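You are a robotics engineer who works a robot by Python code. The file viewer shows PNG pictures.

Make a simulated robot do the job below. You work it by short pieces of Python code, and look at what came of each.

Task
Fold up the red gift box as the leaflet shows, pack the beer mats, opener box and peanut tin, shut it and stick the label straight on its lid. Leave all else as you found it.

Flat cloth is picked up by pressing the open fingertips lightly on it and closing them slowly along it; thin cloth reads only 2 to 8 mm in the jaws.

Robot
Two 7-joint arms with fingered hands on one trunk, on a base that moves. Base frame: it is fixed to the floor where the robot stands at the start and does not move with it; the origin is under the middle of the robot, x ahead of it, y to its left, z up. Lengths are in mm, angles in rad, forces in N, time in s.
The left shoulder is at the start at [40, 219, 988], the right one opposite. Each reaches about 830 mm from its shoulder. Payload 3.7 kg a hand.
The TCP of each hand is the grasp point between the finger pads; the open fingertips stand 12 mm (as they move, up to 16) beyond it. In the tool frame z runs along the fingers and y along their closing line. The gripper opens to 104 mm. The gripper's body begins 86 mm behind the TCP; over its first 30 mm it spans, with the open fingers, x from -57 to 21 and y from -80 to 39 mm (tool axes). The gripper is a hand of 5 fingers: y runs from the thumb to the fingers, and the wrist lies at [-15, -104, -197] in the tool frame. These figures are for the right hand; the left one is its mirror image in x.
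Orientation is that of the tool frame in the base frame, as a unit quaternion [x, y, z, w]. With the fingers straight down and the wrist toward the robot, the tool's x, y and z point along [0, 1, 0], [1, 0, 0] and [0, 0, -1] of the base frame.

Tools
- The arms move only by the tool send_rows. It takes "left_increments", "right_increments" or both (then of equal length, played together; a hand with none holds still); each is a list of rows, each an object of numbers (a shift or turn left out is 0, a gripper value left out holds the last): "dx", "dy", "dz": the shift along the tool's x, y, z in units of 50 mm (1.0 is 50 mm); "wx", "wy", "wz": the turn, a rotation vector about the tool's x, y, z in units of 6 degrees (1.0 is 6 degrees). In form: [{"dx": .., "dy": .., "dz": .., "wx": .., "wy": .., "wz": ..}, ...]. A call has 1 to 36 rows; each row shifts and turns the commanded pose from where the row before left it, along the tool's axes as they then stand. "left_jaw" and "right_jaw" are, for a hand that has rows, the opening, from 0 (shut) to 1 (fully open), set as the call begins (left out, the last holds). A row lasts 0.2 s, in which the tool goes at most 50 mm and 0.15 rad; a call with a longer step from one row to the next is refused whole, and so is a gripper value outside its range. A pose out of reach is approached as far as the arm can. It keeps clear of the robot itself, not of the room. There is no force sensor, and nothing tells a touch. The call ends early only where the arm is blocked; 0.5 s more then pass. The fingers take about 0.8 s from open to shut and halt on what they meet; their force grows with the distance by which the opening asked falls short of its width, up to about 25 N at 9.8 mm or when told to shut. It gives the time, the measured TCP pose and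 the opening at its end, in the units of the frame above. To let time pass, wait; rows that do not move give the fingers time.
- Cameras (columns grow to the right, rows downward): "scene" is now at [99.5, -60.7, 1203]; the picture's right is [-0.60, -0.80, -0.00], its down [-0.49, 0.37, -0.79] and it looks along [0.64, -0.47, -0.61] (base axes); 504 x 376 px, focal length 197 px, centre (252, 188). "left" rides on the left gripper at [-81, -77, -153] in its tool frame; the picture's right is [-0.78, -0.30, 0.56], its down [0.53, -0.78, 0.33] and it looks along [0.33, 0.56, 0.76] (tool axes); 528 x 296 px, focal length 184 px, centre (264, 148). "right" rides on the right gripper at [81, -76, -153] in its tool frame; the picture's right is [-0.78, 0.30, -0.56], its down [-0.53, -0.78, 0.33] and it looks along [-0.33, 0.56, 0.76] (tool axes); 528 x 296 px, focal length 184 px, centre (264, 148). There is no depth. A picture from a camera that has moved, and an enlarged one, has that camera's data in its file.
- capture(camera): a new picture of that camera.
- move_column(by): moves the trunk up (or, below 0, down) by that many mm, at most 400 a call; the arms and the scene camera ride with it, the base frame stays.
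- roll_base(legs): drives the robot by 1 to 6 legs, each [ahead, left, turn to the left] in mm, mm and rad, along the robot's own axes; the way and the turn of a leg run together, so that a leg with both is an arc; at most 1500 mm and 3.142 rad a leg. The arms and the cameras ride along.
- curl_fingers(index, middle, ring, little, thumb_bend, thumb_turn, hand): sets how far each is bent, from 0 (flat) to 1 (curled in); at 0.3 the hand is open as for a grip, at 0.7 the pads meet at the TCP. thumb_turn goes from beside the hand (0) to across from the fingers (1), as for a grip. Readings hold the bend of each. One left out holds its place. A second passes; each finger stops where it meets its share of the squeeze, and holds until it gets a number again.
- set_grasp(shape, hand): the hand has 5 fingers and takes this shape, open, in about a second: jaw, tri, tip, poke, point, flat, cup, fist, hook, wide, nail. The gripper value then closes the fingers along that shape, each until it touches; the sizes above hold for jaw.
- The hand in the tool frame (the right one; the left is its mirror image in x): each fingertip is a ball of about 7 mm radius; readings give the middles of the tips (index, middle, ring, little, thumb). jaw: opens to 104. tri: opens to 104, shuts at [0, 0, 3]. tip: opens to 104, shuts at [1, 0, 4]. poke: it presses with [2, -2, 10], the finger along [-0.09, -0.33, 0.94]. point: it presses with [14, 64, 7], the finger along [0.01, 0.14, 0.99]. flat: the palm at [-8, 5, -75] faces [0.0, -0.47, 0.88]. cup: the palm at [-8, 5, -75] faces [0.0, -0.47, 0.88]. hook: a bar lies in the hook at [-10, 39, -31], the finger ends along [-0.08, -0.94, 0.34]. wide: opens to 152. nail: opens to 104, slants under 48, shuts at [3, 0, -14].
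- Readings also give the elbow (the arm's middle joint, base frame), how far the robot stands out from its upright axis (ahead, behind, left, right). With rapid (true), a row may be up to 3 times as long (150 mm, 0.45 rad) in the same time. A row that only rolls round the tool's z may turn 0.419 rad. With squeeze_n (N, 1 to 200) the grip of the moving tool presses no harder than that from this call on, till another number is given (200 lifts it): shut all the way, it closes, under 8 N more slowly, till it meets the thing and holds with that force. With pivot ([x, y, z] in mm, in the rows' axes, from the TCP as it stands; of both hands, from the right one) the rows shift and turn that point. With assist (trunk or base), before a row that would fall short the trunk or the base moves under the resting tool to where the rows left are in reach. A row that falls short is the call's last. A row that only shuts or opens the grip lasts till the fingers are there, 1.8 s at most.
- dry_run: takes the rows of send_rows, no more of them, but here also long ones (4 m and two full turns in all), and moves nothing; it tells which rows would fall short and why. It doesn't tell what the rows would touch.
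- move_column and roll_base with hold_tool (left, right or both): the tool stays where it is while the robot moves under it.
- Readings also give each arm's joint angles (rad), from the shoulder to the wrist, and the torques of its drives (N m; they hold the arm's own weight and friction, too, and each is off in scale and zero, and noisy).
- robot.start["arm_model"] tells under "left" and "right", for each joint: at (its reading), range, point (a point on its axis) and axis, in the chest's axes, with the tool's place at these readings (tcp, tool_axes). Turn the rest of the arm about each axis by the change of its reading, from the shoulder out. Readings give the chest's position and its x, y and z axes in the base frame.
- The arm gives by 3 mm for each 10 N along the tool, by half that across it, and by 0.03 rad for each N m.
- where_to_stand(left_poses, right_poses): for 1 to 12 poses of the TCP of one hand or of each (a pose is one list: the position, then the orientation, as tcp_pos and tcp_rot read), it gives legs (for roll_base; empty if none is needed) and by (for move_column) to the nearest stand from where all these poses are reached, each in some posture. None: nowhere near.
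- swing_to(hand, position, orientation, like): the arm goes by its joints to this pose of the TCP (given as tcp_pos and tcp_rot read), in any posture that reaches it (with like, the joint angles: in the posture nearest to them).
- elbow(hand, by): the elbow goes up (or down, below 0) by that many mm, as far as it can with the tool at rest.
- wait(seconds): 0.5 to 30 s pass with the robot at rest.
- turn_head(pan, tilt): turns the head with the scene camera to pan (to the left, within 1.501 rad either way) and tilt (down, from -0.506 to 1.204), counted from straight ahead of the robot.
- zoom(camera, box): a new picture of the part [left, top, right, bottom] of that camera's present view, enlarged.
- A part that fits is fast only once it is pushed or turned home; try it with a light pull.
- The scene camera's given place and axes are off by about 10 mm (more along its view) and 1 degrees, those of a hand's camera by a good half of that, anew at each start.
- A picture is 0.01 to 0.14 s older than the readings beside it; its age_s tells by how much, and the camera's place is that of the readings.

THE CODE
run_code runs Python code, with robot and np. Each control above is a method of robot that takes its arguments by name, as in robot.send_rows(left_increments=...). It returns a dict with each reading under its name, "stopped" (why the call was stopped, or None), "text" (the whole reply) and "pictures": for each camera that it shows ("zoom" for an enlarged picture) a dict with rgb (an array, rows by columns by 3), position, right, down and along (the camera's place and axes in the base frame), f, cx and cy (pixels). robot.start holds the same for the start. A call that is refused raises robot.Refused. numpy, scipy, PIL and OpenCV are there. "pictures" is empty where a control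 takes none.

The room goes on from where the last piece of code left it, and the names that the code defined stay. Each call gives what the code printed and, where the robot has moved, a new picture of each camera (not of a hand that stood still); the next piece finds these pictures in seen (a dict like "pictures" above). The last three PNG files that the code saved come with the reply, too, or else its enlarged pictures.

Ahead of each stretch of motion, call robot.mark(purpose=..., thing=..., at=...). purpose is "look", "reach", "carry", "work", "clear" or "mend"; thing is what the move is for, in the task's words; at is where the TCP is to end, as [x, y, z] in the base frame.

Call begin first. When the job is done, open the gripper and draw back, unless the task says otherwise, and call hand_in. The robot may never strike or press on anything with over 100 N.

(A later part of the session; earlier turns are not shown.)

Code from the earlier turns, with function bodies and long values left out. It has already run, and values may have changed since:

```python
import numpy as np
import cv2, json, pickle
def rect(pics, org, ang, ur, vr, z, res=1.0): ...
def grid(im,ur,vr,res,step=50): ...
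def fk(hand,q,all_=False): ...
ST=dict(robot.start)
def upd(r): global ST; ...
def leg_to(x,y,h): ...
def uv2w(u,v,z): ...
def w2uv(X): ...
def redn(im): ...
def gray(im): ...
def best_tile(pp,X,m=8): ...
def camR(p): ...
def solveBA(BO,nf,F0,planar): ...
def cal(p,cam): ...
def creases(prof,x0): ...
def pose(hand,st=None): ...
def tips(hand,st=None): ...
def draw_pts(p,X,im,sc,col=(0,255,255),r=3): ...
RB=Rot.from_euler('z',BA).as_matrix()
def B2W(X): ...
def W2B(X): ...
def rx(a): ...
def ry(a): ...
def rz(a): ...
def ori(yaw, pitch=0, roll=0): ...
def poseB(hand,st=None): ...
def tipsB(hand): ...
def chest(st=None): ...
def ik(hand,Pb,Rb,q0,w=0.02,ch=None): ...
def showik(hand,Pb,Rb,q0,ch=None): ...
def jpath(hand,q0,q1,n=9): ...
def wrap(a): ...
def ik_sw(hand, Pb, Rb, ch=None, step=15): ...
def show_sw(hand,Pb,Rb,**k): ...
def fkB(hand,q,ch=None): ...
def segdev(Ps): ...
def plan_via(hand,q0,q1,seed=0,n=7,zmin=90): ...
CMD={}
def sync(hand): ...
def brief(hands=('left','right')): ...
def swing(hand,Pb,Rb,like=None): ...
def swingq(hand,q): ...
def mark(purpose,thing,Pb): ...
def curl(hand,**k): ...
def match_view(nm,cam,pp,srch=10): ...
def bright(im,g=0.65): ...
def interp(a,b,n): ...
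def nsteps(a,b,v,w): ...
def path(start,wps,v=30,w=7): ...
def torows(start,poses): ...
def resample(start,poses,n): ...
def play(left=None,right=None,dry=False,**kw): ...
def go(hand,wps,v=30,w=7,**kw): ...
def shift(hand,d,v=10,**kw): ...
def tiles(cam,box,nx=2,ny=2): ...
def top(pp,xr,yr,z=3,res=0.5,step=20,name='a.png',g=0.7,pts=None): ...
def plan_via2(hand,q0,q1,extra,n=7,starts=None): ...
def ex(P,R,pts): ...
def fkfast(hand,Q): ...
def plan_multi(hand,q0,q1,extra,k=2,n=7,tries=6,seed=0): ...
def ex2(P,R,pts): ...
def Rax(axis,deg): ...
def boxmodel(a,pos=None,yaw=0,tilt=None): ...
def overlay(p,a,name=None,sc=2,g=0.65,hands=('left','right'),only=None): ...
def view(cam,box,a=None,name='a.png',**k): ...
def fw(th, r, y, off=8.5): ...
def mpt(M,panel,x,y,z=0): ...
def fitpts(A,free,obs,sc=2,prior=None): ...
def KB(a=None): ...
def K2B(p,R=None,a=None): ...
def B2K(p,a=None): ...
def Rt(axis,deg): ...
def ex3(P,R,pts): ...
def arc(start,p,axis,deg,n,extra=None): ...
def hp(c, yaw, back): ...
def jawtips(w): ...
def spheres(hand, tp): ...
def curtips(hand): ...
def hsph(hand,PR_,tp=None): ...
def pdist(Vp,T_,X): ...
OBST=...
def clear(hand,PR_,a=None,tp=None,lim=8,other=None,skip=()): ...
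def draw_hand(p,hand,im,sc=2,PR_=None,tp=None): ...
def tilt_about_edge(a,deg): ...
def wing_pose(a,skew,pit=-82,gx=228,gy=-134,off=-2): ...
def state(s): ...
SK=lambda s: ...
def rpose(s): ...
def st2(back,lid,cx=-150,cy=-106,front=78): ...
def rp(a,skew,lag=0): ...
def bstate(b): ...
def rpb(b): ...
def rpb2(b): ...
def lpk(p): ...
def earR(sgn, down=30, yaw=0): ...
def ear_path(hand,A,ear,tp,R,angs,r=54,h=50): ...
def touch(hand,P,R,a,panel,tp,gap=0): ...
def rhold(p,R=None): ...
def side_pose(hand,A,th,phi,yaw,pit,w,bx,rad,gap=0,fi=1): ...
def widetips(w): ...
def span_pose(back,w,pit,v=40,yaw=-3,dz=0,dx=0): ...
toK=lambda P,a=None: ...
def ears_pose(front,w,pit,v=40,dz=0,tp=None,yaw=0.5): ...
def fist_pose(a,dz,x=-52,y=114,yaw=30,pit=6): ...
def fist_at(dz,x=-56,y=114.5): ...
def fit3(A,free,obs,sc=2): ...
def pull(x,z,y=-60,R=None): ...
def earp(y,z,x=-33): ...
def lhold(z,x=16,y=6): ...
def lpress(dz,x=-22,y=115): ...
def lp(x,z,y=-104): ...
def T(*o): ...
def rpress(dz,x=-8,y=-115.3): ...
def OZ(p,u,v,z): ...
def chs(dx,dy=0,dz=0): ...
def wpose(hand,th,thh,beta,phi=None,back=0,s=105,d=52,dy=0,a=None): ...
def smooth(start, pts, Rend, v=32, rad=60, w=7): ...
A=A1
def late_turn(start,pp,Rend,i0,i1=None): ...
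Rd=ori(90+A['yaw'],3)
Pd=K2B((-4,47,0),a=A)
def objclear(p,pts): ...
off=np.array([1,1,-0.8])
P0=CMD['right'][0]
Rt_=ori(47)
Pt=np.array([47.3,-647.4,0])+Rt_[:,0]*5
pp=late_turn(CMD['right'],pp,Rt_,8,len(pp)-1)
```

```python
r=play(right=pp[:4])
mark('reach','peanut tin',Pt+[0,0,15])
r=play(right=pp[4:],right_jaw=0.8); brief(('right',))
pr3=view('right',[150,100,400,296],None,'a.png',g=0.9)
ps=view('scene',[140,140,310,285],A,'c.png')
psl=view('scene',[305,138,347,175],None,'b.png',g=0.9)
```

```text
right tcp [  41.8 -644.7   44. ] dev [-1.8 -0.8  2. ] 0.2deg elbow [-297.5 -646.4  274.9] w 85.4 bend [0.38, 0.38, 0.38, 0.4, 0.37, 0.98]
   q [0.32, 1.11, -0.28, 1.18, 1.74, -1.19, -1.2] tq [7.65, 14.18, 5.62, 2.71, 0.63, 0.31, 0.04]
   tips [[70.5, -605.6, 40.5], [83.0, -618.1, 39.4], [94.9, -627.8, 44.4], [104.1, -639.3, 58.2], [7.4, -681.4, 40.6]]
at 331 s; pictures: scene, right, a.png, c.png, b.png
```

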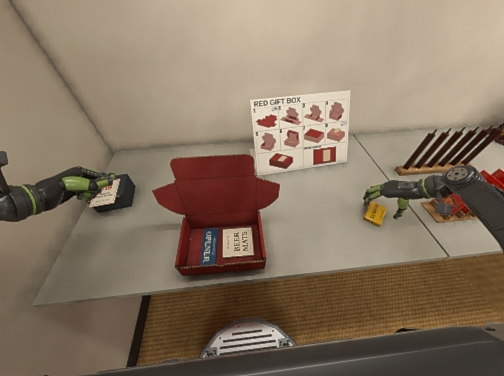

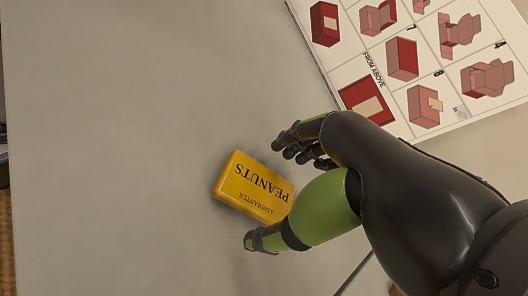

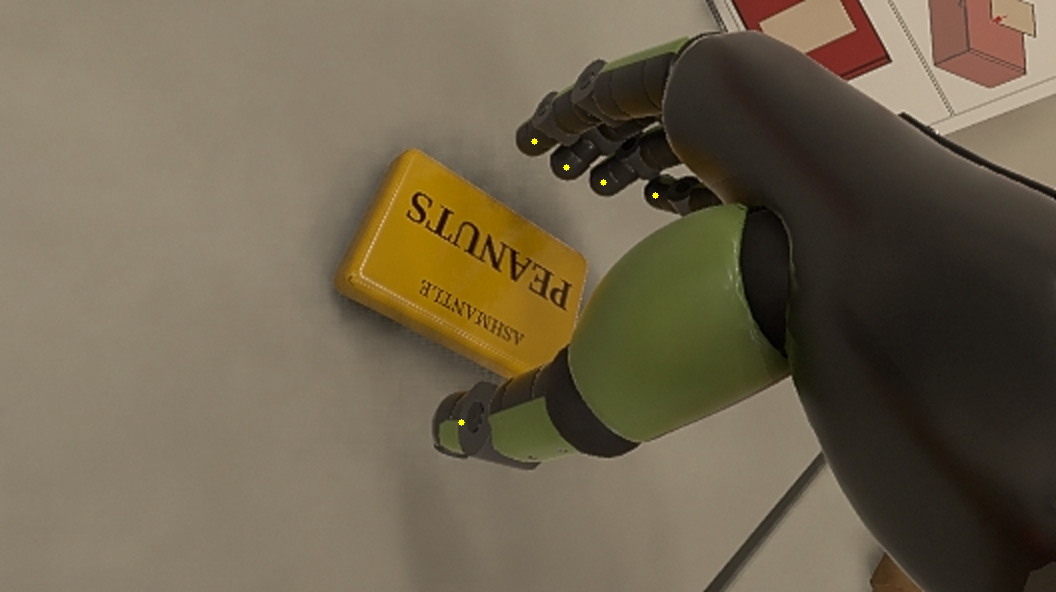

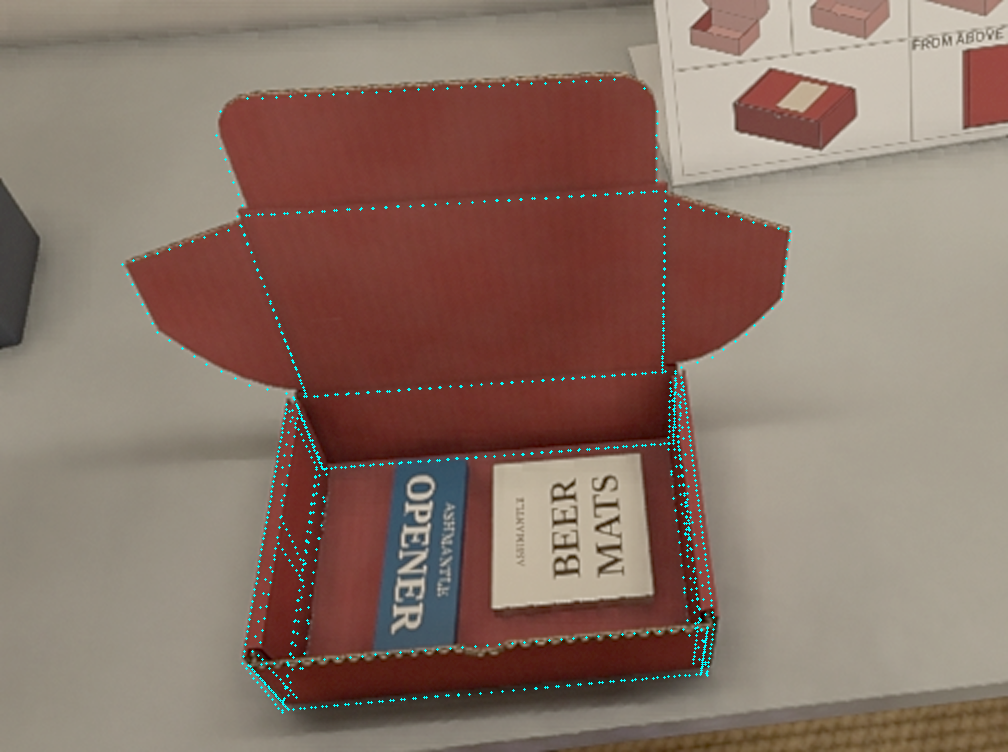

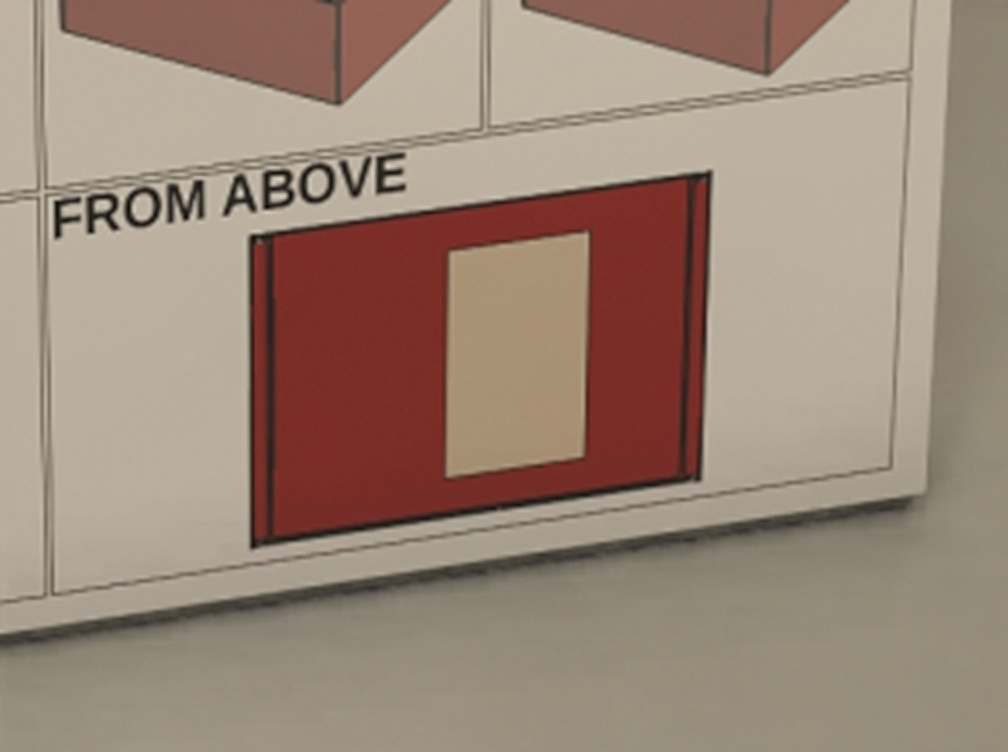

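```python
Hh=cv2.getPerspectiveTransform(np.float32([(250,236),(712,172),(700,480),(251,547)]),np.float32([(77.5,121.5),(77.5,-121.5),(-77.5,-121.5),(-77.5,121.5)]))
print('label on lid',cv2.perspectiveTransform(np.float32([[(448,251),(590,231),(585,457),(446,479)]]),Hh).round(1))
print('mats',[toK(OZ(ps,u,v,21)).round() for u,v in ((494,464),(640,453),(654,594),(492,608))])
print('opener',[toK(OZ(ps,u,v,22)).round() for u,v in ((396,464),(468,461),(455,640),(374,648))])
C=np.array([OZ(pr3,u,v,17) for u,v in ((343,281),(412,149),(587,257))]); print(C,(C[0]+C[2])/2)
ctr=(C[0]+C[2])/2
if np.linalg.norm(ctr[:2]-[47.3,-647.4])<7:
    Pt=np.array([ctr[0],ctr[1],0])+Rt_[:,0]*5; off=np.array([1.5,1,-1.5])
    r=go('right',[(Pt+off+[0,0,27],Rt_,17),(Pt+off+[0,0,14.5],Rt_,13)]); brief(('right',))
    if poseB('right')[0][2]<18:
        r=play(right=[CMD['right']],right_jaw=0.0,squeeze_n=12); brief(('right',))
```

```text
label on lid [[[ 56.7  18. ]
  [ 56.8 -57.2]
  [-56.7 -57.9]
  [-57.5  17.2]]]
mats [array([61.,  2., 21.]), array([ 61., -93.,  21.]), array([-33., -93.,  21.]), array([-34.,   2.,  21.])]
opener [array([66., 64., 22.]), array([64., 18., 22.]), array([-51.,  22.,  22.]), array([-52.,  68.,  22.])]
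[[  -5.5 -633.    17. ]
 [  32.8 -594.2   17. ]
 [  98.9 -654.    17. ]] [  46.7 -643.5   17. ]
right tcp [  43.3 -641.7   14.2] dev [-1.3 -2.6  1.2] 0.2deg elbow [-295.2 -635.9  262.2] w 85.4 bend [0.38, 0.38, 0.38, 0.4, 0.37, 0.98]
   q [0.32, 1.06, -0.29, 1.14, 1.72, -1.16, -1.24] tq [8.14, 13.93, 5.4, 2.96, 0.68, 0.23, 0.04]
   tips [[72.0, -602.6, 10.7], [84.5, -615.0, 9.6], [96.3, -624.7, 14.6], [105.5, -636.2, 28.4], [8.9, -678.4, 10.8]]
right tcp [  43.2 -641.8   14.6] dev [-1.3 -2.7  1.6] 0.2deg elbow [-290.6 -639.6  263.2] w 55.0 bend [0.52, 0.52, 0.52, 0.44, 0.46, 1.0]
   q [0.32, 1.06, -0.29, 1.14, 1.72, -1.16, -1.24] tq [7.95, 13.41, 5.54, 2.72, 0.69, 0.27, 0.01]
   tips [[59.6, -616.3, 10.7], [73.1, -626.6, 10.5], [84.1, -637.6, 14.4], [103.0, -639.3, 27.6], [16.2, -670.6, 12.6]]
at 334 s; pictures: scene, right
```

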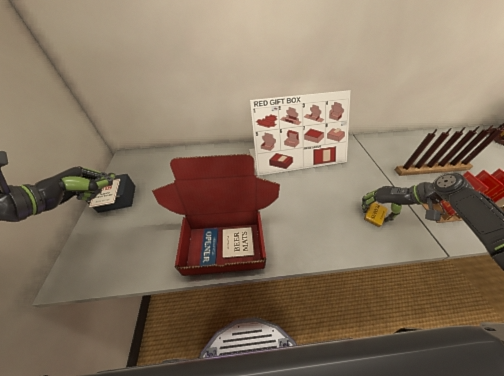

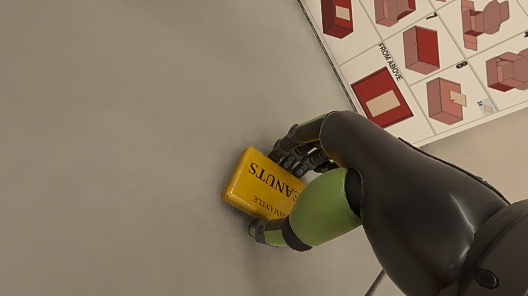

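```python
Rd=ori(90+A['yaw']); Pd=K2B((5,-42,0),a=A); Pd[2]=0
P0=CMD['right'][0]; OBST.pop('tin')
pp=smooth(CMD['right'],[P0+[0,0,50],(-25,-380,125),Pd+[-4,0,130],Pd+[1,1.5,50]],Rd,v=36,rad=55)
pp=late_turn(CMD['right'],pp,Rd,1,9)
opts=[(x,y,z) for x in (40,0,-50) for y in (-27,27) for z in (0,14)]
chk=[(i,clear('right',p,A,lim=10),objclear(p,opts)) for i,p in enumerate(pp) if i>1 and (clear('right',p,A,lim=10) or objclear(p,opts))]
print(len(pp),chk); print(clear('right',(Pd+[0,0,33],Rd),A,tp=jawtips(70),lim=14))
play(right=pp,dry=True)
```

```text
18 [(17, {}, {'back': 21})]
{'base:index_tip': 14, 'base:middle_tip': 13, 'tR:thumb': 14, 'iR:thumb': 13}
every row is in reach
right fingertips at the last pose, as now bent (base frame): [[543.0, -295.0, 827.0], [559.0, -300.0, 827.0], [574.0, -306.0, 831.0], [592.0, -300.0, 844.0], [523.0, -362.0, 828.0]]
at 334 s; pictures: scene
```

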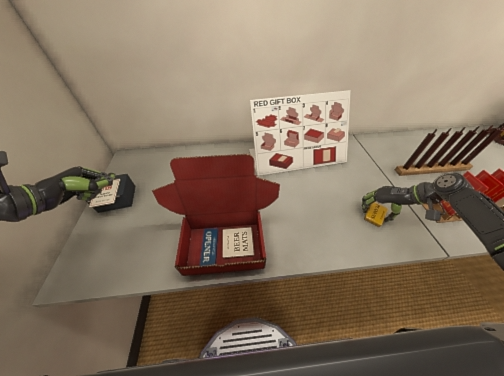

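```python
mark('carry','peanut tin',Pd+[0,0,33])
pp+= [(Pd+[1,1.5,39],Rd),(Pd+[1,1.5,32],Rd)]
r=play(right=pp); brief(('right',)); print(toK(poseB('right')[0]))
pr2=view('right',[100,0,528,296],A,'a.png',g=0.8)
```

```text
right tcp [ -18.  -140.7   33.9] dev [-1.6 -0.7  1.9] 0.2deg elbow [-179.9 -476.1  171.8] w 49.5 bend [0.53, 0.53, 0.54, 0.44, 0.5, 1.0]
   q [0.62, 0.41, -0.93, 1.79, 1.09, -1.26, -0.57] tq [10.12, 0.43, 4.52, 4.54, 0.33, 0.43, 0.07]
   tips [[-22.7, -111.8, 30.1], [-5.9, -112.1, 29.7], [10.5, -112.1, 33.8], [25.5, -99.5, 46.7], [-18.3, -177.5, 30.9]]
[  4.3 -41.2  33.9]
at 339 s; pictures: scene, right, a.png
```

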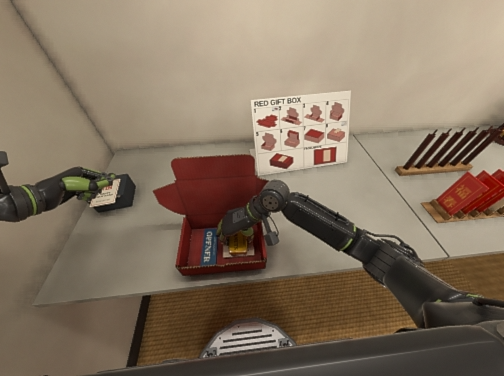

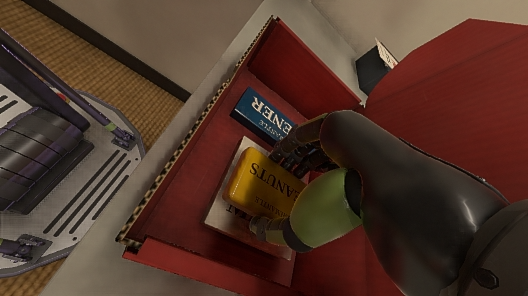

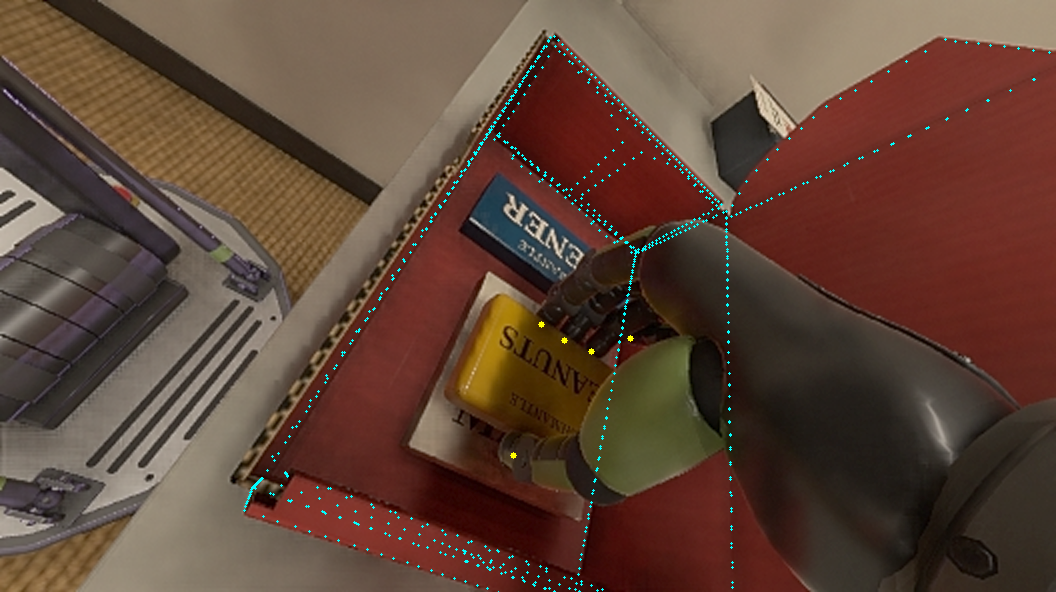

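```python
P0=CMD['right'][0]
mark('clear','peanut tin',P0+[0,0,100])
r=play(right=[(P0+[0,0,-0.5],Rd)]*3,right_jaw=0.66); brief(('right',))
cp,cR=chest(); print(W2B(cp))
def tpose(psi,psih,back=0,e=54,y=0,gam=0,a=None,dr=0):
    a=dict(a or A); a['tuck']=psi; M=boxmodel(a); P=mpt(M,'tuck',302+e,y); Hg=mpt(M,'lid',153,y); P=P+(Hg-P)/np.linalg.norm(Hg-P)*dr
    a['tuck']=psih; Rw=boxmodel(a)['tuck'][1][0]; g=np.radians(gam); z=np.array([-np.cos(g),np.sin(g),0]); yy=np.array([0,0,-1.]); R=Rw@np.c_[np.cross(yy,z),yy,z]
    return P-R[:,2]*(back+3),R
for dx,dz in ((-110,0),(-110,40),(-160,0)):
  ch=chs(dx,0,dz)
  for gam in (0,25):
    print('---',dx,dz,gam); q=[0.73,0.38,-0.86,1.97,1.15,-1.47,-0.37]
    for ps_,ph,back in ((0,25,40),(0,25,0),(50,50,0),(105,85,0),(105,85,40)):
        P,R=tpose(ps_,ph,back,gam=gam); print((ps_,ph,back),P.round(),end=' '); q=showik('right',P,R,q,ch)
```

```text
right tcp [ -17.4 -140.9   32.9] dev [-1.1 -0.9  1.4] 0.2deg elbow [-179.9 -476.1  171.8] w 68.6 bend [0.43, 0.44, 0.44, 0.44, 0.44, 0.99]
   q [0.62, 0.41, -0.94, 1.79, 1.09, -1.26, -0.57] tq [10.65, -0.71, 4.59, 4.44, 0.46, 0.59, 0.0]
   tips [[-21.5, -100.0, 29.0], [-5.1, -99.8, 29.5], [11.1, -101.2, 32.5], [26.2, -97.7, 45.6], [-18.4, -183.4, 29.6]]
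[-397.1 -143.2  408. ]
--- -110 0 0
(0, 25, 40) [  60. -102.  324.] right [1.13, -0.07, -0.83, 1.65, 0.03, -1.8, 0.85] err 0.0 0.0 elbow [-178.5 -327.3  285.1] wrist [-108.8 -111.7  471.6]
(0, 25, 0) [  74. -102.  287.] right [1.06, -0.04, -0.86, 1.62, -0.0, -1.7, 0.88] err 0.0 0.0 elbow [-186.4 -334.7  266.5] wrist [ -94.6 -112.1  434.2]
(50, 50, 0) [  30. -101.  270.] right [0.89, 0.1, -1.17, 1.9, -0.48, -1.6, 1.12] err 0.0 0.0 elbow [-218.  -376.1  215. ] wrist [-184.7 -109.3  332.5]
(105, 85, 0) [  15. -101.  221.] right [0.85, 0.16, -1.62, 1.6, -1.21, -1.59, 1.7] err 0.0 0.0 elbow [-233.6 -395.7  198.6] wrist [-196.7 -108.9  148.8]
(105, 85, 40) [-24. -99. 227.] right [0.81, 0.17, -1.65, 1.72, -1.26, -1.66, 1.61] err 0.0 0.0 elbow [-241.7 -398.9  190.4] wrist [-236.2 -107.7  155.1]
--- -110 0 25
(0, 25, 40) [  60. -120.  321.] right [0.86, -0.01, -0.51, 1.86, 0.18, -1.52, 0.79] err 0.0 0.0 elbow [-218.2 -351.8  214.3] wrist [-101.7 -212.1  444.6]
(0, 25, 0) [  74. -104.  287.] right [0.81, -0.02, -0.55, 1.78, 0.13, -1.41, 0.8] err 0.0 0.0 elbow [-228.5 -346.8  202. ] wrist [ -88.3 -195.6  410.7]
(50, 50, 0) [  30. -102.  270.] right [0.49, 0.09, -0.71, 2.03, -0.31, -0.99, 0.88] err 0.0 0.0 elbow [-308.2 -379.1  135.6] wrist [-169.3 -193.1  315. ]
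(105, 85, 0) [  15. -102.  221.] right [0.61, 0.37, -1.28, 1.71, -1.52, -0.95, 2.07] err 0.0 0.0 elbow [-291.8 -461.1  165. ] wrist [-174.6 -192.9  145. ]
(105, 85, 40) [ -21. -118.  226.] right [0.55, 0.45, -1.29, 1.86, -1.52, -0.98, 2.0] err 0.0 0.0 elbow [-311.6 -484.   162. ] wrist [-210.9 -208.6  150.6]
--- -110 40 0
(0, 25, 40) [  60. -102.  324.] right [1.02, -0.06, -0.85, 1.67, -0.04, -1.74, 0.86] err 0.0 0.0 elbow [-192.5 -331.   295.5] wrist [-108.8 -111.7  471.6]
(0, 25, 0) [  74. -102.  287.] right [0.97, -0.03, -0.88, 1.62, -0.07, -1.63, 0.89] err 0.0 0.0 elbow [-201.2 -337.8  279.8] wrist [ -94.6 -112.1  434.2]
(50, 50, 0) [  30. -101.  270.] right [0.79, 0.11, -1.18, 1.86, -0.57, -1.52, 1.16] err 0.0 0.0 elbow [-238.9 -379.1  230.8] wrist [-184.7 -109.3  332.5]
(105, 85, 0) [  15. -101.  221.] right [0.77, 0.14, -1.61, 1.48, -1.29, -1.57, 1.8] err 0.0 0.0 elbow [-250.4 -388.4  220.2] wrist [-196.7 -108.9  148.9]
(105, 85, 40) [-24. -99. 227.] right [0.73, 0.16, -1.64, 1.61, -1.33, -1.63, 1.7] err 0.0 0.0 elbow [-260.2 -394.5  212. ] wrist [-236.2 -107.7  155.1]
--- -110 40 25
(0, 25, 40) [  60. -120.  321.] right [0.74, -0.01, -0.51, 1.86, 0.13, -1.44, 0.75] err 0.0 0.0 elbow [-242.1 -350.   227. ] wrist [-101.7 -212.1  444.6]
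(0, 25, 0) [  74. -104.  287.] right [0.7, -0.03, -0.54, 1.77, 0.08, -1.32, 0.77] err 0.0 0.0 elbow [-251.8 -344.3  217.8] wrist [ -88.3 -195.6  410.7]
(50, 50, 0) [  30. -102.  270.] right [0.36, 0.06, -0.67, 1.98, -0.37, -0.85, 0.85] err 0.0 0.0 elbow [-343.1 -369.2  157.4] wrist [-169.3 -193.1  315. ]
(105, 85, 0) [  15. -102.  221.] right [-0.02, -0.24, -0.31, 1.59, -0.4, 0.43, 0.26] err 0.0 0.0 elbow [-454.7 -280.   142. ] wrist [-174.6 -192.9  144.9]
(105, 85, 40) [ -21. -118.  226.] right [-0.13, -0.19, -0.34, 1.74, -0.4, 0.4, 0.28] err 0.0 0.0 elbow [-491.  -295.   138.8] wrist [-210.9 -208.7  150.6]
--- -160 0 0
(0, 25, 40) [  60. -102.  324.] right [1.2, -0.07, -0.83, 1.45, 0.08, -1.64, 0.85] err 0.0 0.0 elbow [-220.4 -326.9  306.2] wrist [-108.9 -111.7  471.6]
(0, 25, 0) [  74. -102.  287.] right [1.14, -0.06, -0.86, 1.4, 0.05, -1.54, 0.87] err 0.0 0.0 elbow [-226.4 -330.6  289.3] wrist [ -94.6 -112.1  434.2]
(50, 50, 0) [  30. -101.  270.] right [0.93, 0.08, -1.11, 1.73, -0.44, -1.45, 1.14] err 0.0 0.0 elbow [-259.4 -372.4  226.3] wrist [-184.7 -109.3  332.5]
(105, 85, 0) [  15. -101.  221.] right [0.88, 0.13, -1.55, 1.44, -1.19, -1.48, 1.8] err 0.0 0.0 elbow [-275.4 -385.6  206.6] wrist [-196.7 -108.9  148.9]
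(105, 85, 40) [-24. -99. 227.] right [0.84, 0.16, -1.58, 1.59, -1.22, -1.55, 1.7] err 0.0 0.0 elbow [-283.6 -394.   198.3] wrist [-236.2 -107.7  155.1]
--- -160 0 25
(0, 25, 40) [  60. -120.  321.] right [0.95, 0.0, -0.51, 1.64, 0.23, -1.38, 0.77] err 0.0 0.0 elbow [-251.9 -355.3  237.2] wrist [-101.7 -212.1  444.6]
(0, 25, 0) [  74. -104.  287.] right [0.91, -0.02, -0.55, 1.56, 0.19, -1.27, 0.78] err 0.0 0.0 elbow [-259.3 -347.2  226.7] wrist [ -88.3 -195.6  410.7]
(50, 50, 0) [  30. -102.  270.] right [0.57, 0.06, -0.65, 1.85, -0.24, -0.89, 0.85] err 0.0 0.0 elbow [-335.6 -369.5  149.8] wrist [-169.3 -193.1  315. ]
(105, 85, 0) [  15. -102.  221.] right [0.71, 0.33, -1.29, 1.54, -1.52, -0.92, 2.2] err 0.0 0.0 elbow [-315.6 -447.6  180.9] wrist [-174.6 -192.8  145. ]
(105, 85, 40) [ -21. -118.  226.] right [0.65, 0.41, -1.29, 1.71, -1.5, -0.95, 2.11] err 0.0 0.0 elbow [-334.8 -473.4  175.8] wrist [-210.9 -208.7  150.6]
at 340 s; pictures: scene, right
```

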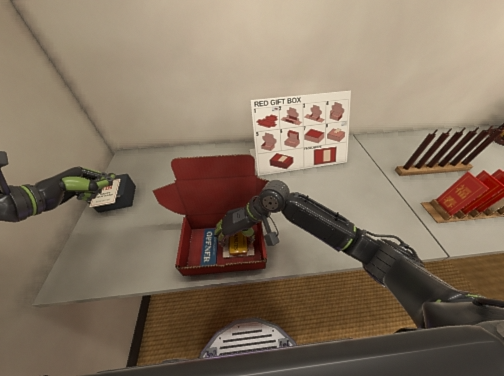

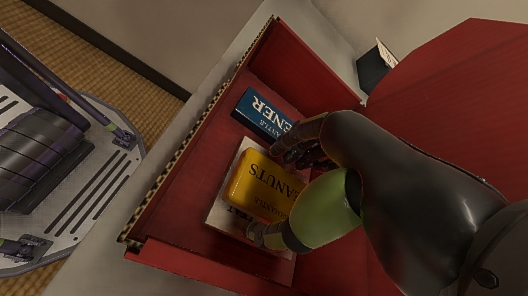

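```python
P0=CMD['right'][0]
r=go('right',[(P0+[-1,0,18],Rd,18),(P0+[-6,3,75],Rd,30),(P0+[-25,5,125],ori(80),30)])
x0,y0,h0=ST['robot x, y, heading']; d=RB@np.array([-110,0,0])
leg=leg_to(x0+d[0],y0+d[1],h0); print(leg)
mark('reach','tuck flap of the red gift box',poseB('right')[0])
r=upd(robot.roll_base(legs=[leg],hold_tool='both')); sync('left'); sync('right'); brief(); print(ST['robot x, y, heading'],W2B(chest()[0]))
ps=view('scene',[140,115,310,245],A,'c.png')
pl=view('left',[264,130,528,296],A,'b.png')
pr=view('right',[100,0,528,296],A,'a.png')
```

```text
[-109.99392259826517, -1.1562834630191503, 0.0]
left tcp [ 51.3 135.3 241.9] dev [0. 0. 0.] 0.0deg elbow [-347.   283.6  207.9] w 0.0 bend [1.0, 1.0, 1.0, 1.0, 0.86, 0.85]
   q [0.46, 0.73, 0.0, 1.74, 1.16, -1.2, 0.86] tq [9.53, 9.0, 5.04, 4.92, 0.21, 1.17, 0.2]
   tips [[36.8, 175.8, 281.5], [30.7, 183.5, 268.2], [23.6, 193.9, 260.3], [19.4, 203.8, 252.7], [68.6, 145.4, 266.6]]
right tcp [ -42.9 -135.7  155.5] dev [0. 0. 0.] 0.0deg elbow [-218.9 -448.   233.6] w 68.8 bend [0.43, 0.44, 0.44, 0.44, 0.44, 0.99]
   q [0.92, 0.3, -0.82, 1.65, 1.18, -1.45, -0.41] tq [12.89, -0.29, 5.05, 3.81, 0.28, 0.62, 0.04]
   tips [[-41.4, -94.5, 151.6], [-25.1, -96.6, 152.1], [-9.2, -100.2, 155.3], [6.2, -98.8, 168.4], [-49.7, -177.6, 152.2]]
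[68.6, -166.4, -0.349] [-507.8 -142.9  409. ]
at 345 s; pictures: scene, right, c.png, b.png, a.png
```

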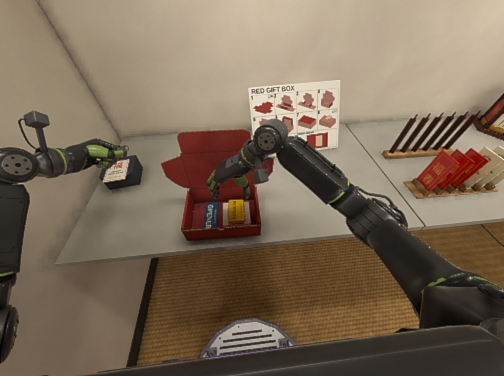

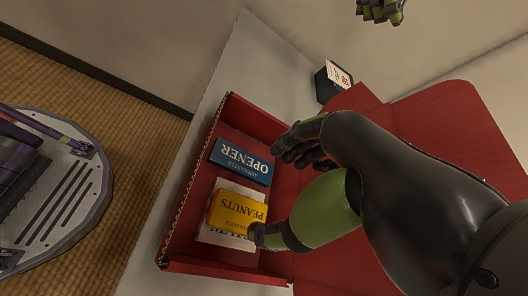

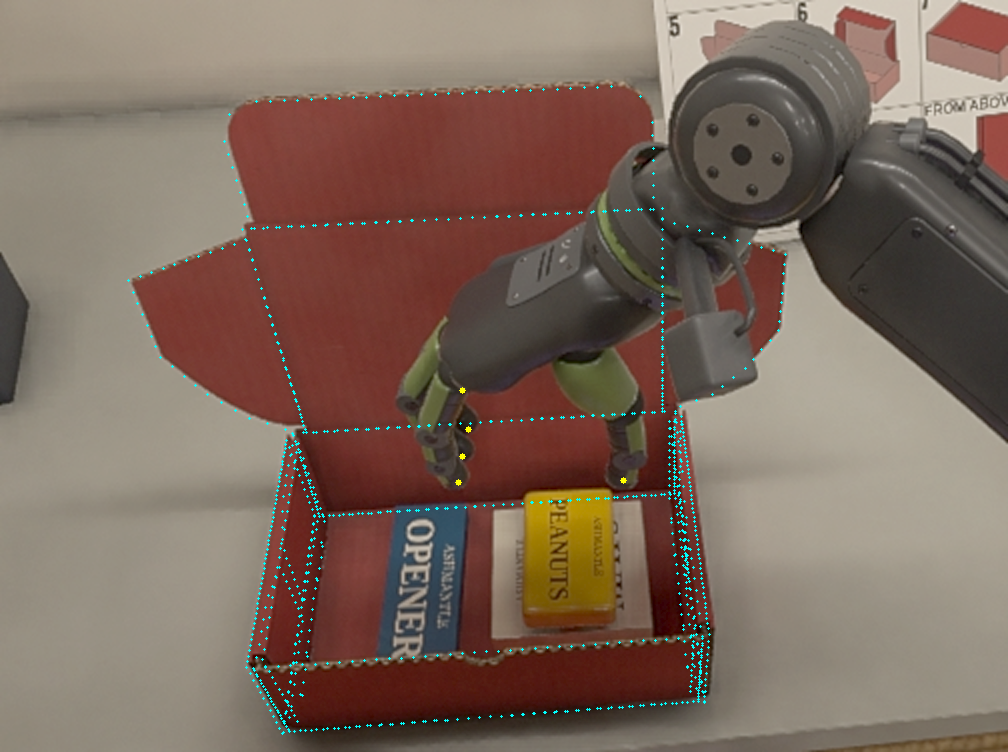

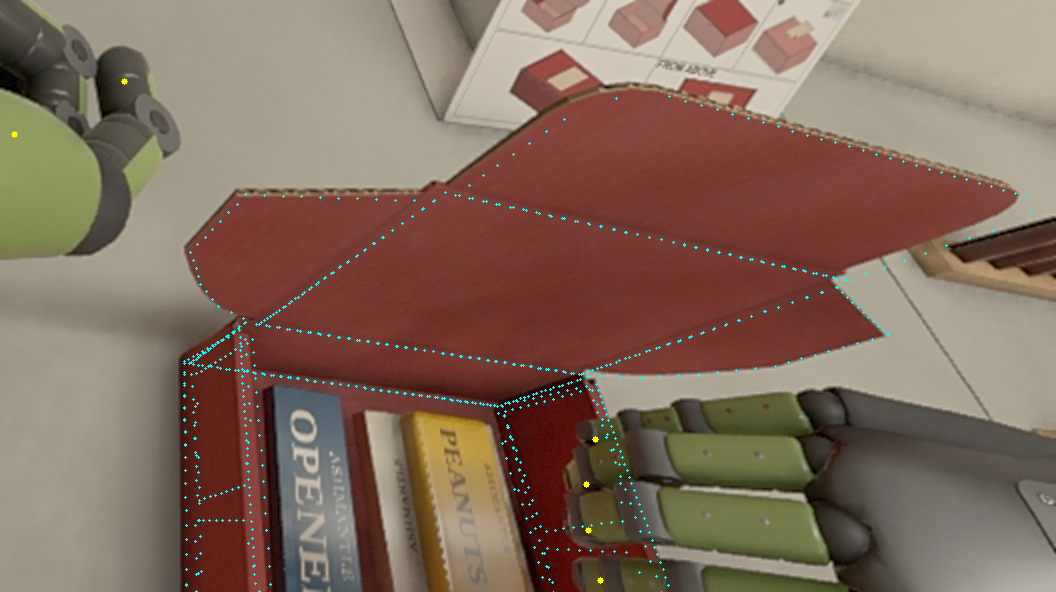

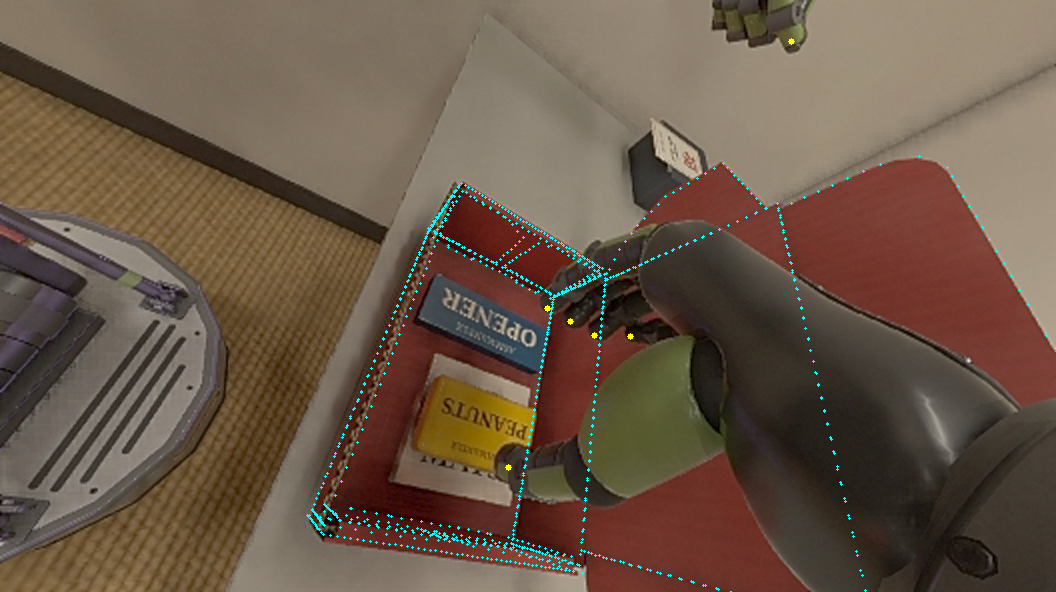

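```python
GAM=10
Pg,Rg=tpose(0,20,0,gam=GAM); up=boxmodel(A)['tuck'][1][0][:,0]
print(Pg,up)
pp=smooth(CMD['right'],[(-45,-125,260),Pg+up*45+[-50,0,0],Pg+up*42,Pg+up*22],Rg,v=32,rad=40)
pp=late_turn(CMD['right'],pp,Rg,-1,len(pp)-3)
print(len(pp),[(i,p[0].round(),clear('right',p,A,tp=jawtips(52),lim=14)) for i,p in enumerate(pp)])
play(right=pp,dry=True)
def tfold(s):
    psi=108*s; a=dict(A); a['lid']=A['lid']+10*min(1,s*2)
    return tpose(psi,20+(psi-42*s),0,gam=GAM,a=a,dr=4*min(1,s*4)),dict(a,tuck=psi)
for s in (0,0.25,0.5,0.75,1):
    p,a=tfold(s); print(s,p[0].round(),clear('right',p,a,tp=jawtips(3),lim=12))
```

```text
[  74.  -102.9  287.1] [ 0.1 -0.   1. ]
13 [(0, array([ -43., -135.,  166.]), {}), (1, array([ -44., -132.,  188.]), {}), (2, array([ -44., -130.,  210.]), {}), (3, array([ -44., -128.,  232.]), {}), (4, array([ -39., -125.,  253.]), {}), (5, array([ -30., -121.,  273.]), {}), (6, array([ -16., -116.,  289.]), {}), (7, array([  -0., -111.,  304.]), {}), (8, array([  16., -107.,  318.]), {}), (9, array([  35., -104.,  328.]), {}), (10, array([  57., -103.,  330.]), {}), (11, array([  75., -103.,  320.]), {}), (12, array([  76., -103.,  309.]), {})]
every row is in reach
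right fingertips at the last pose, as now bent (base frame): [[677.0, -327.0, 1100.0], [671.0, -343.0, 1098.0], [665.0, -359.0, 1098.0], [659.0, -374.0, 1108.0], [599.0, -304.0, 1076.0]]
0 [  74. -103.  287.] {'tuck:index': 6, 'tuck:middle': 8, 'tuck:ring_tip': 1, 'tuck:little': 4, 'tuck:little_tip': 0, 'tuck:ring': 8, 'tuck:thumb_tip': 0, 'tuck:index_tip': 0, 'tuck:middle_tip': 1, 'tuck:thumb': 8}
0.25 [  31. -102.  277.] {'tuck:index': 7, 'tuck:middle': 8, 'tuck:ring_tip': 0, 'tuck:little': 6, 'tuck:little_tip': 0, 'tuck:ring': 9, 'tuck:thumb_tip': 2, 'tuck:index_tip': -1, 'tuck:middle_tip': -1, 'tuck:thumb': 8}
0.5 [  -3. -100.  255.] {'tuck:index': 7, 'tuck:middle': 8, 'tuck:ring_tip': -2, 'tuck:little': 7, 'tuck:little_tip': 0, 'tuck:ring': 8, 'tuck:thumb_tip': 3, 'tuck:index_tip': -3, 'tuck:middle_tip': -3, 'tuck:thumb': 8}
0.75 [ -10. -100.  230.] {'tuck:index': 7, 'tuck:middle': 7, 'tuck:ring_tip': -3, 'tuck:little': 9, 'tuck:little_tip': 1, 'tuck:ring': 8, 'tuck:thumb_tip': 4, 'tuck:index_tip': -4, 'tuck:middle_tip': -4, 'tuck:thumb': 7}
1 [  -5. -100.  204.] {'tuck:index': 7, 'tuck:middle': 6, 'tuck:ring_tip': -4, 'tuck:little': 10, 'tuck:little_tip': 1, 'tuck:ring': 7, 'tuck:thumb_tip': 4, 'tuck:index_tip': -5, 'tuck:middle_tip': -6, 'tuck:thumb': 6}
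at 345 s; pictures: scene
```

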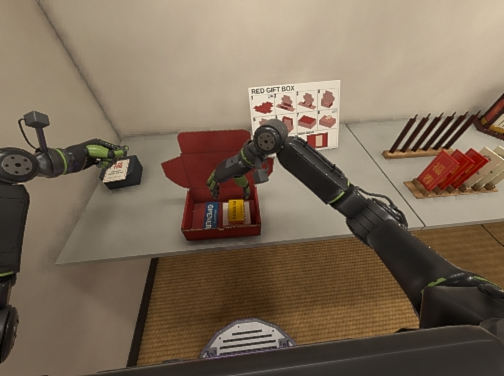

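```python
off=np.array([1,1,-1])
pp=smooth(CMD['right'],[(-45,-125,260),Pg+up*45+[-50,0,0],Pg+up*42+off,Pg+off],Rg,v=32,rad=40)
pp=late_turn(CMD['right'],pp,Rg,-1,len(pp)-4)
print([(i,clear('right',p,A,tp=jawtips(52),lim=14)) for i,p in enumerate(pp) if clear('right',p,A,tp=jawtips(52),lim=14)])
mark('reach','tuck flap of the red gift box',Pg)
r=play(right=pp,right_jaw=0.5); brief(('right',))
pl=view('left',[264,90,528,296],A,'b.png')
pr=view('right',[100,0,528,296],A,'a.png')
```

```text
[]
right tcp [  74.2 -101.1  288.2] dev [-0.8  0.8  2.1] 0.2deg elbow [-164.  -400.3  327.6] w 51.7 bend [0.5, 0.5, 0.5, 0.5, 0.5, 1.0]
   q [1.28, 0.17, -1.08, 1.64, 0.44, -1.54, 1.21] tq [15.21, -1.56, 5.88, 1.82, -0.69, 0.42, -0.04]
   tips [[107.0, -95.5, 294.4], [106.9, -112.6, 291.6], [106.6, -128.5, 292.2], [106.1, -147.1, 301.7], [43.6, -99.8, 277.3]]
at 349 s; pictures: scene, right, b.png, a.png
```

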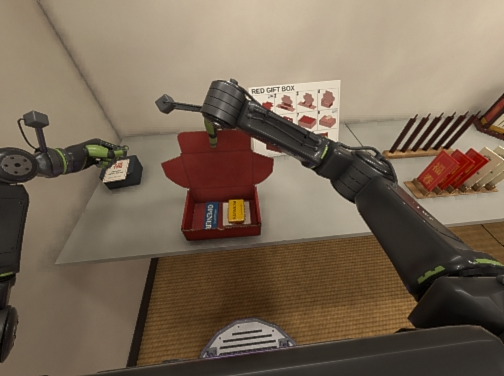

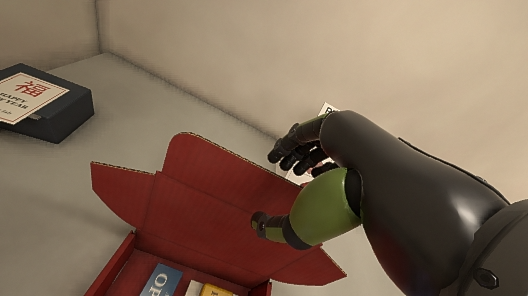

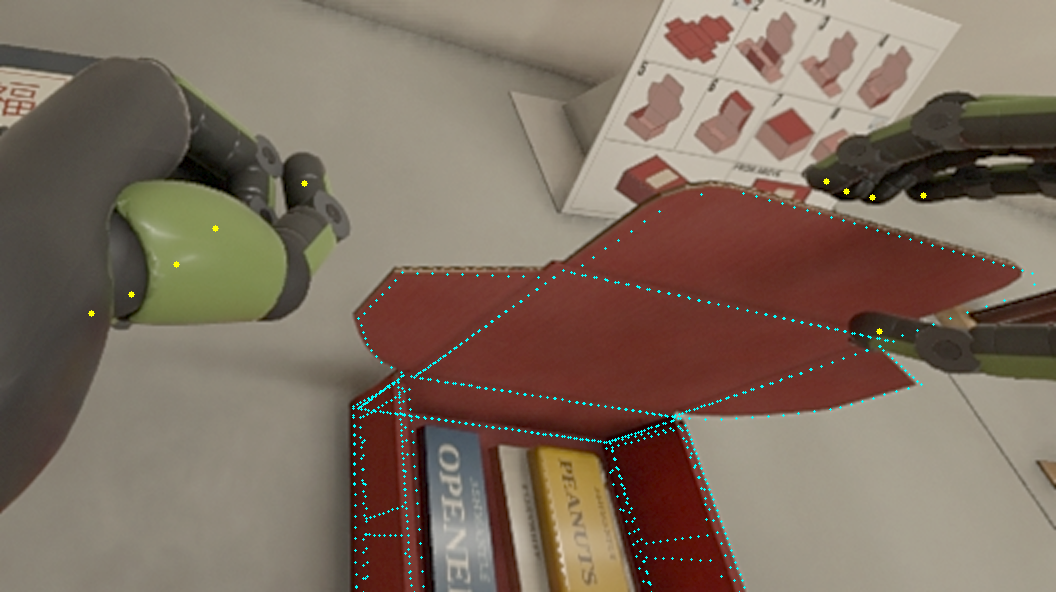

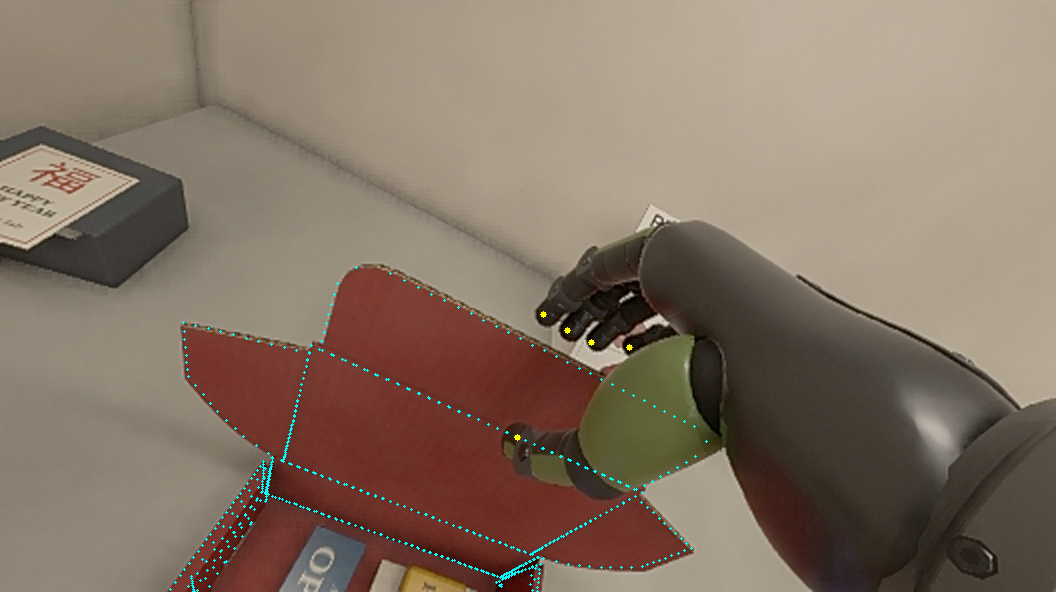

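```python
prd=view('right',[0,55,105,150],None,'d.png',g=0.9)
r=play(right=[CMD['right']],right_jaw=0.0,squeeze_n=22); brief(('right',))
pp=[(tfold(s)[0][0]+off,tfold(s)[0][1]) for s in np.linspace(0,1,15)[1:]]
mark('work','tuck flap of the red gift box',pp[-1][0])
if ST['right_width']<8:
    r=play(right=pp[:7]); brief(('right',))
a=tfold(0.5)[1]
pl=view('left',[264,90,528,296],a,'b.png')
pr=view('right',[100,0,528,296],a,'a.png')
```

```text
right tcp [  74.  -101.   288.4] dev [-1.   0.9  2.3] 0.2deg elbow [-164.  -400.3  327.6] w 0.1 bend [0.7, 0.71, 0.71, 0.71, 0.69, 1.0]
   q [1.28, 0.17, -1.08, 1.64, 0.44, -1.54, 1.21] tq [14.29, -0.12, 6.06, 2.09, -0.76, 0.36, 0.01]
   tips [[78.6, -95.6, 286.4], [79.8, -111.2, 284.0], [77.8, -128.6, 283.1], [77.6, -145.3, 293.9], [64.5, -100.1, 282.5]]
right tcp [ -5.5 -96.9 263.1] dev [-3.6  2.6  9.2] 0.4deg elbow [-202.7 -434.7  254.6] w 0.1 bend [0.69, 0.71, 0.71, 0.71, 0.69, 1.0]
   q [1.05, 0.28, -1.56, 2.02, -0.63, -1.59, 1.57] tq [7.5, 0.65, 3.21, 0.4, 0.86, -0.61, -0.04]
   tips [[1.1, -90.9, 265.1], [-0.1, -106.3, 264.9], [-0.8, -122.7, 263.4], [-8.4, -142.1, 268.2], [-7.4, -95.5, 256.7]]
at 353 s; pictures: scene, right, d.png, b.png, a.png
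```

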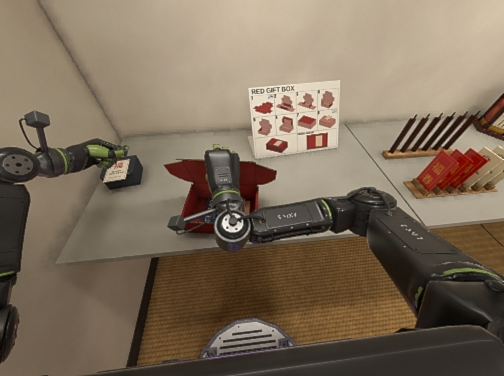

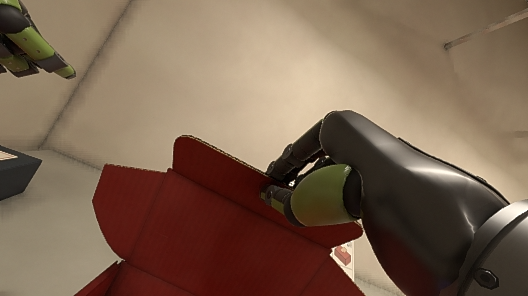

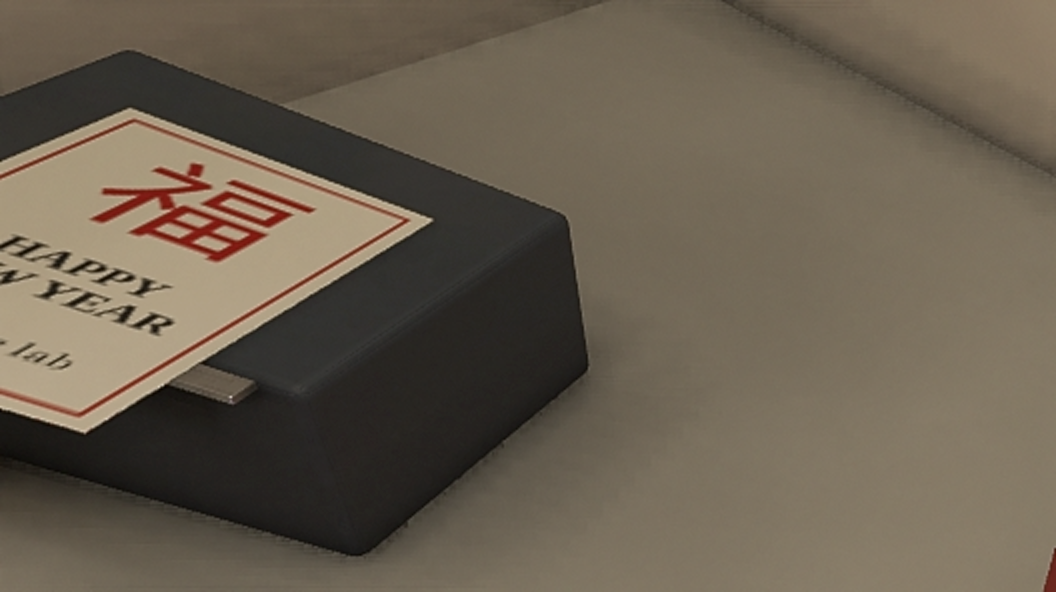

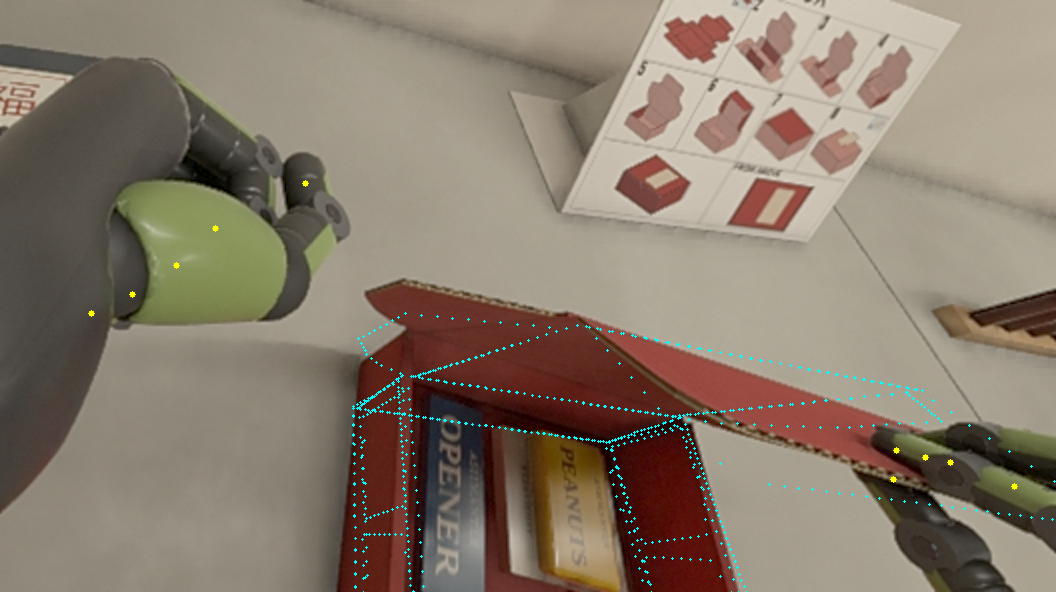

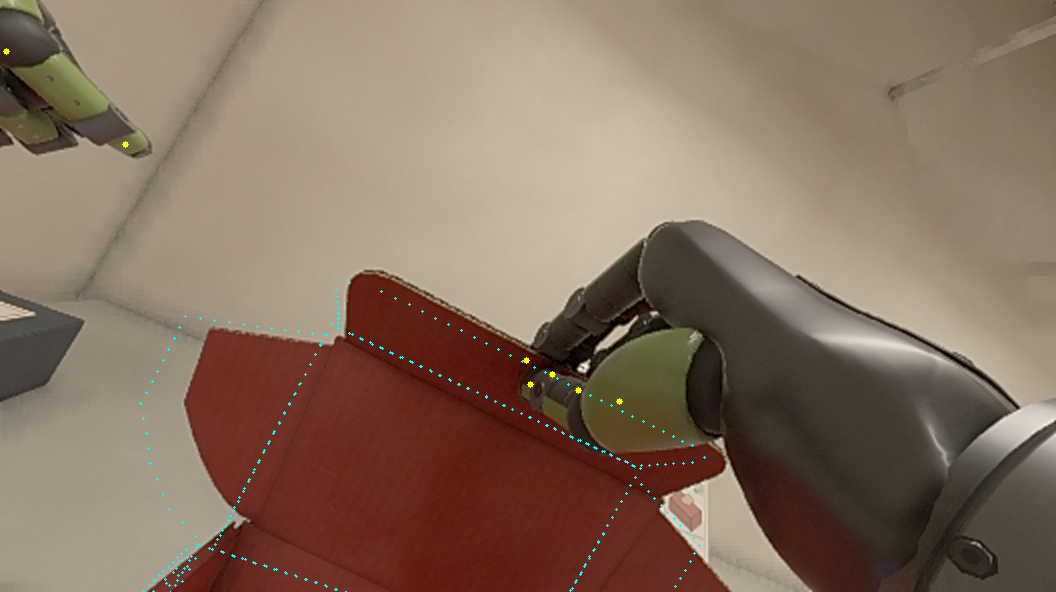

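```python
pl=view('left',[264,170,464,296],None,'b.png')
ps=view('scene',[150,140,290,250],a,'c.png')
pr=view('right',[50,110,400,296],None,'a.png')
```

```text
at 353 s; pictures: b.png, c.png, a.png
```

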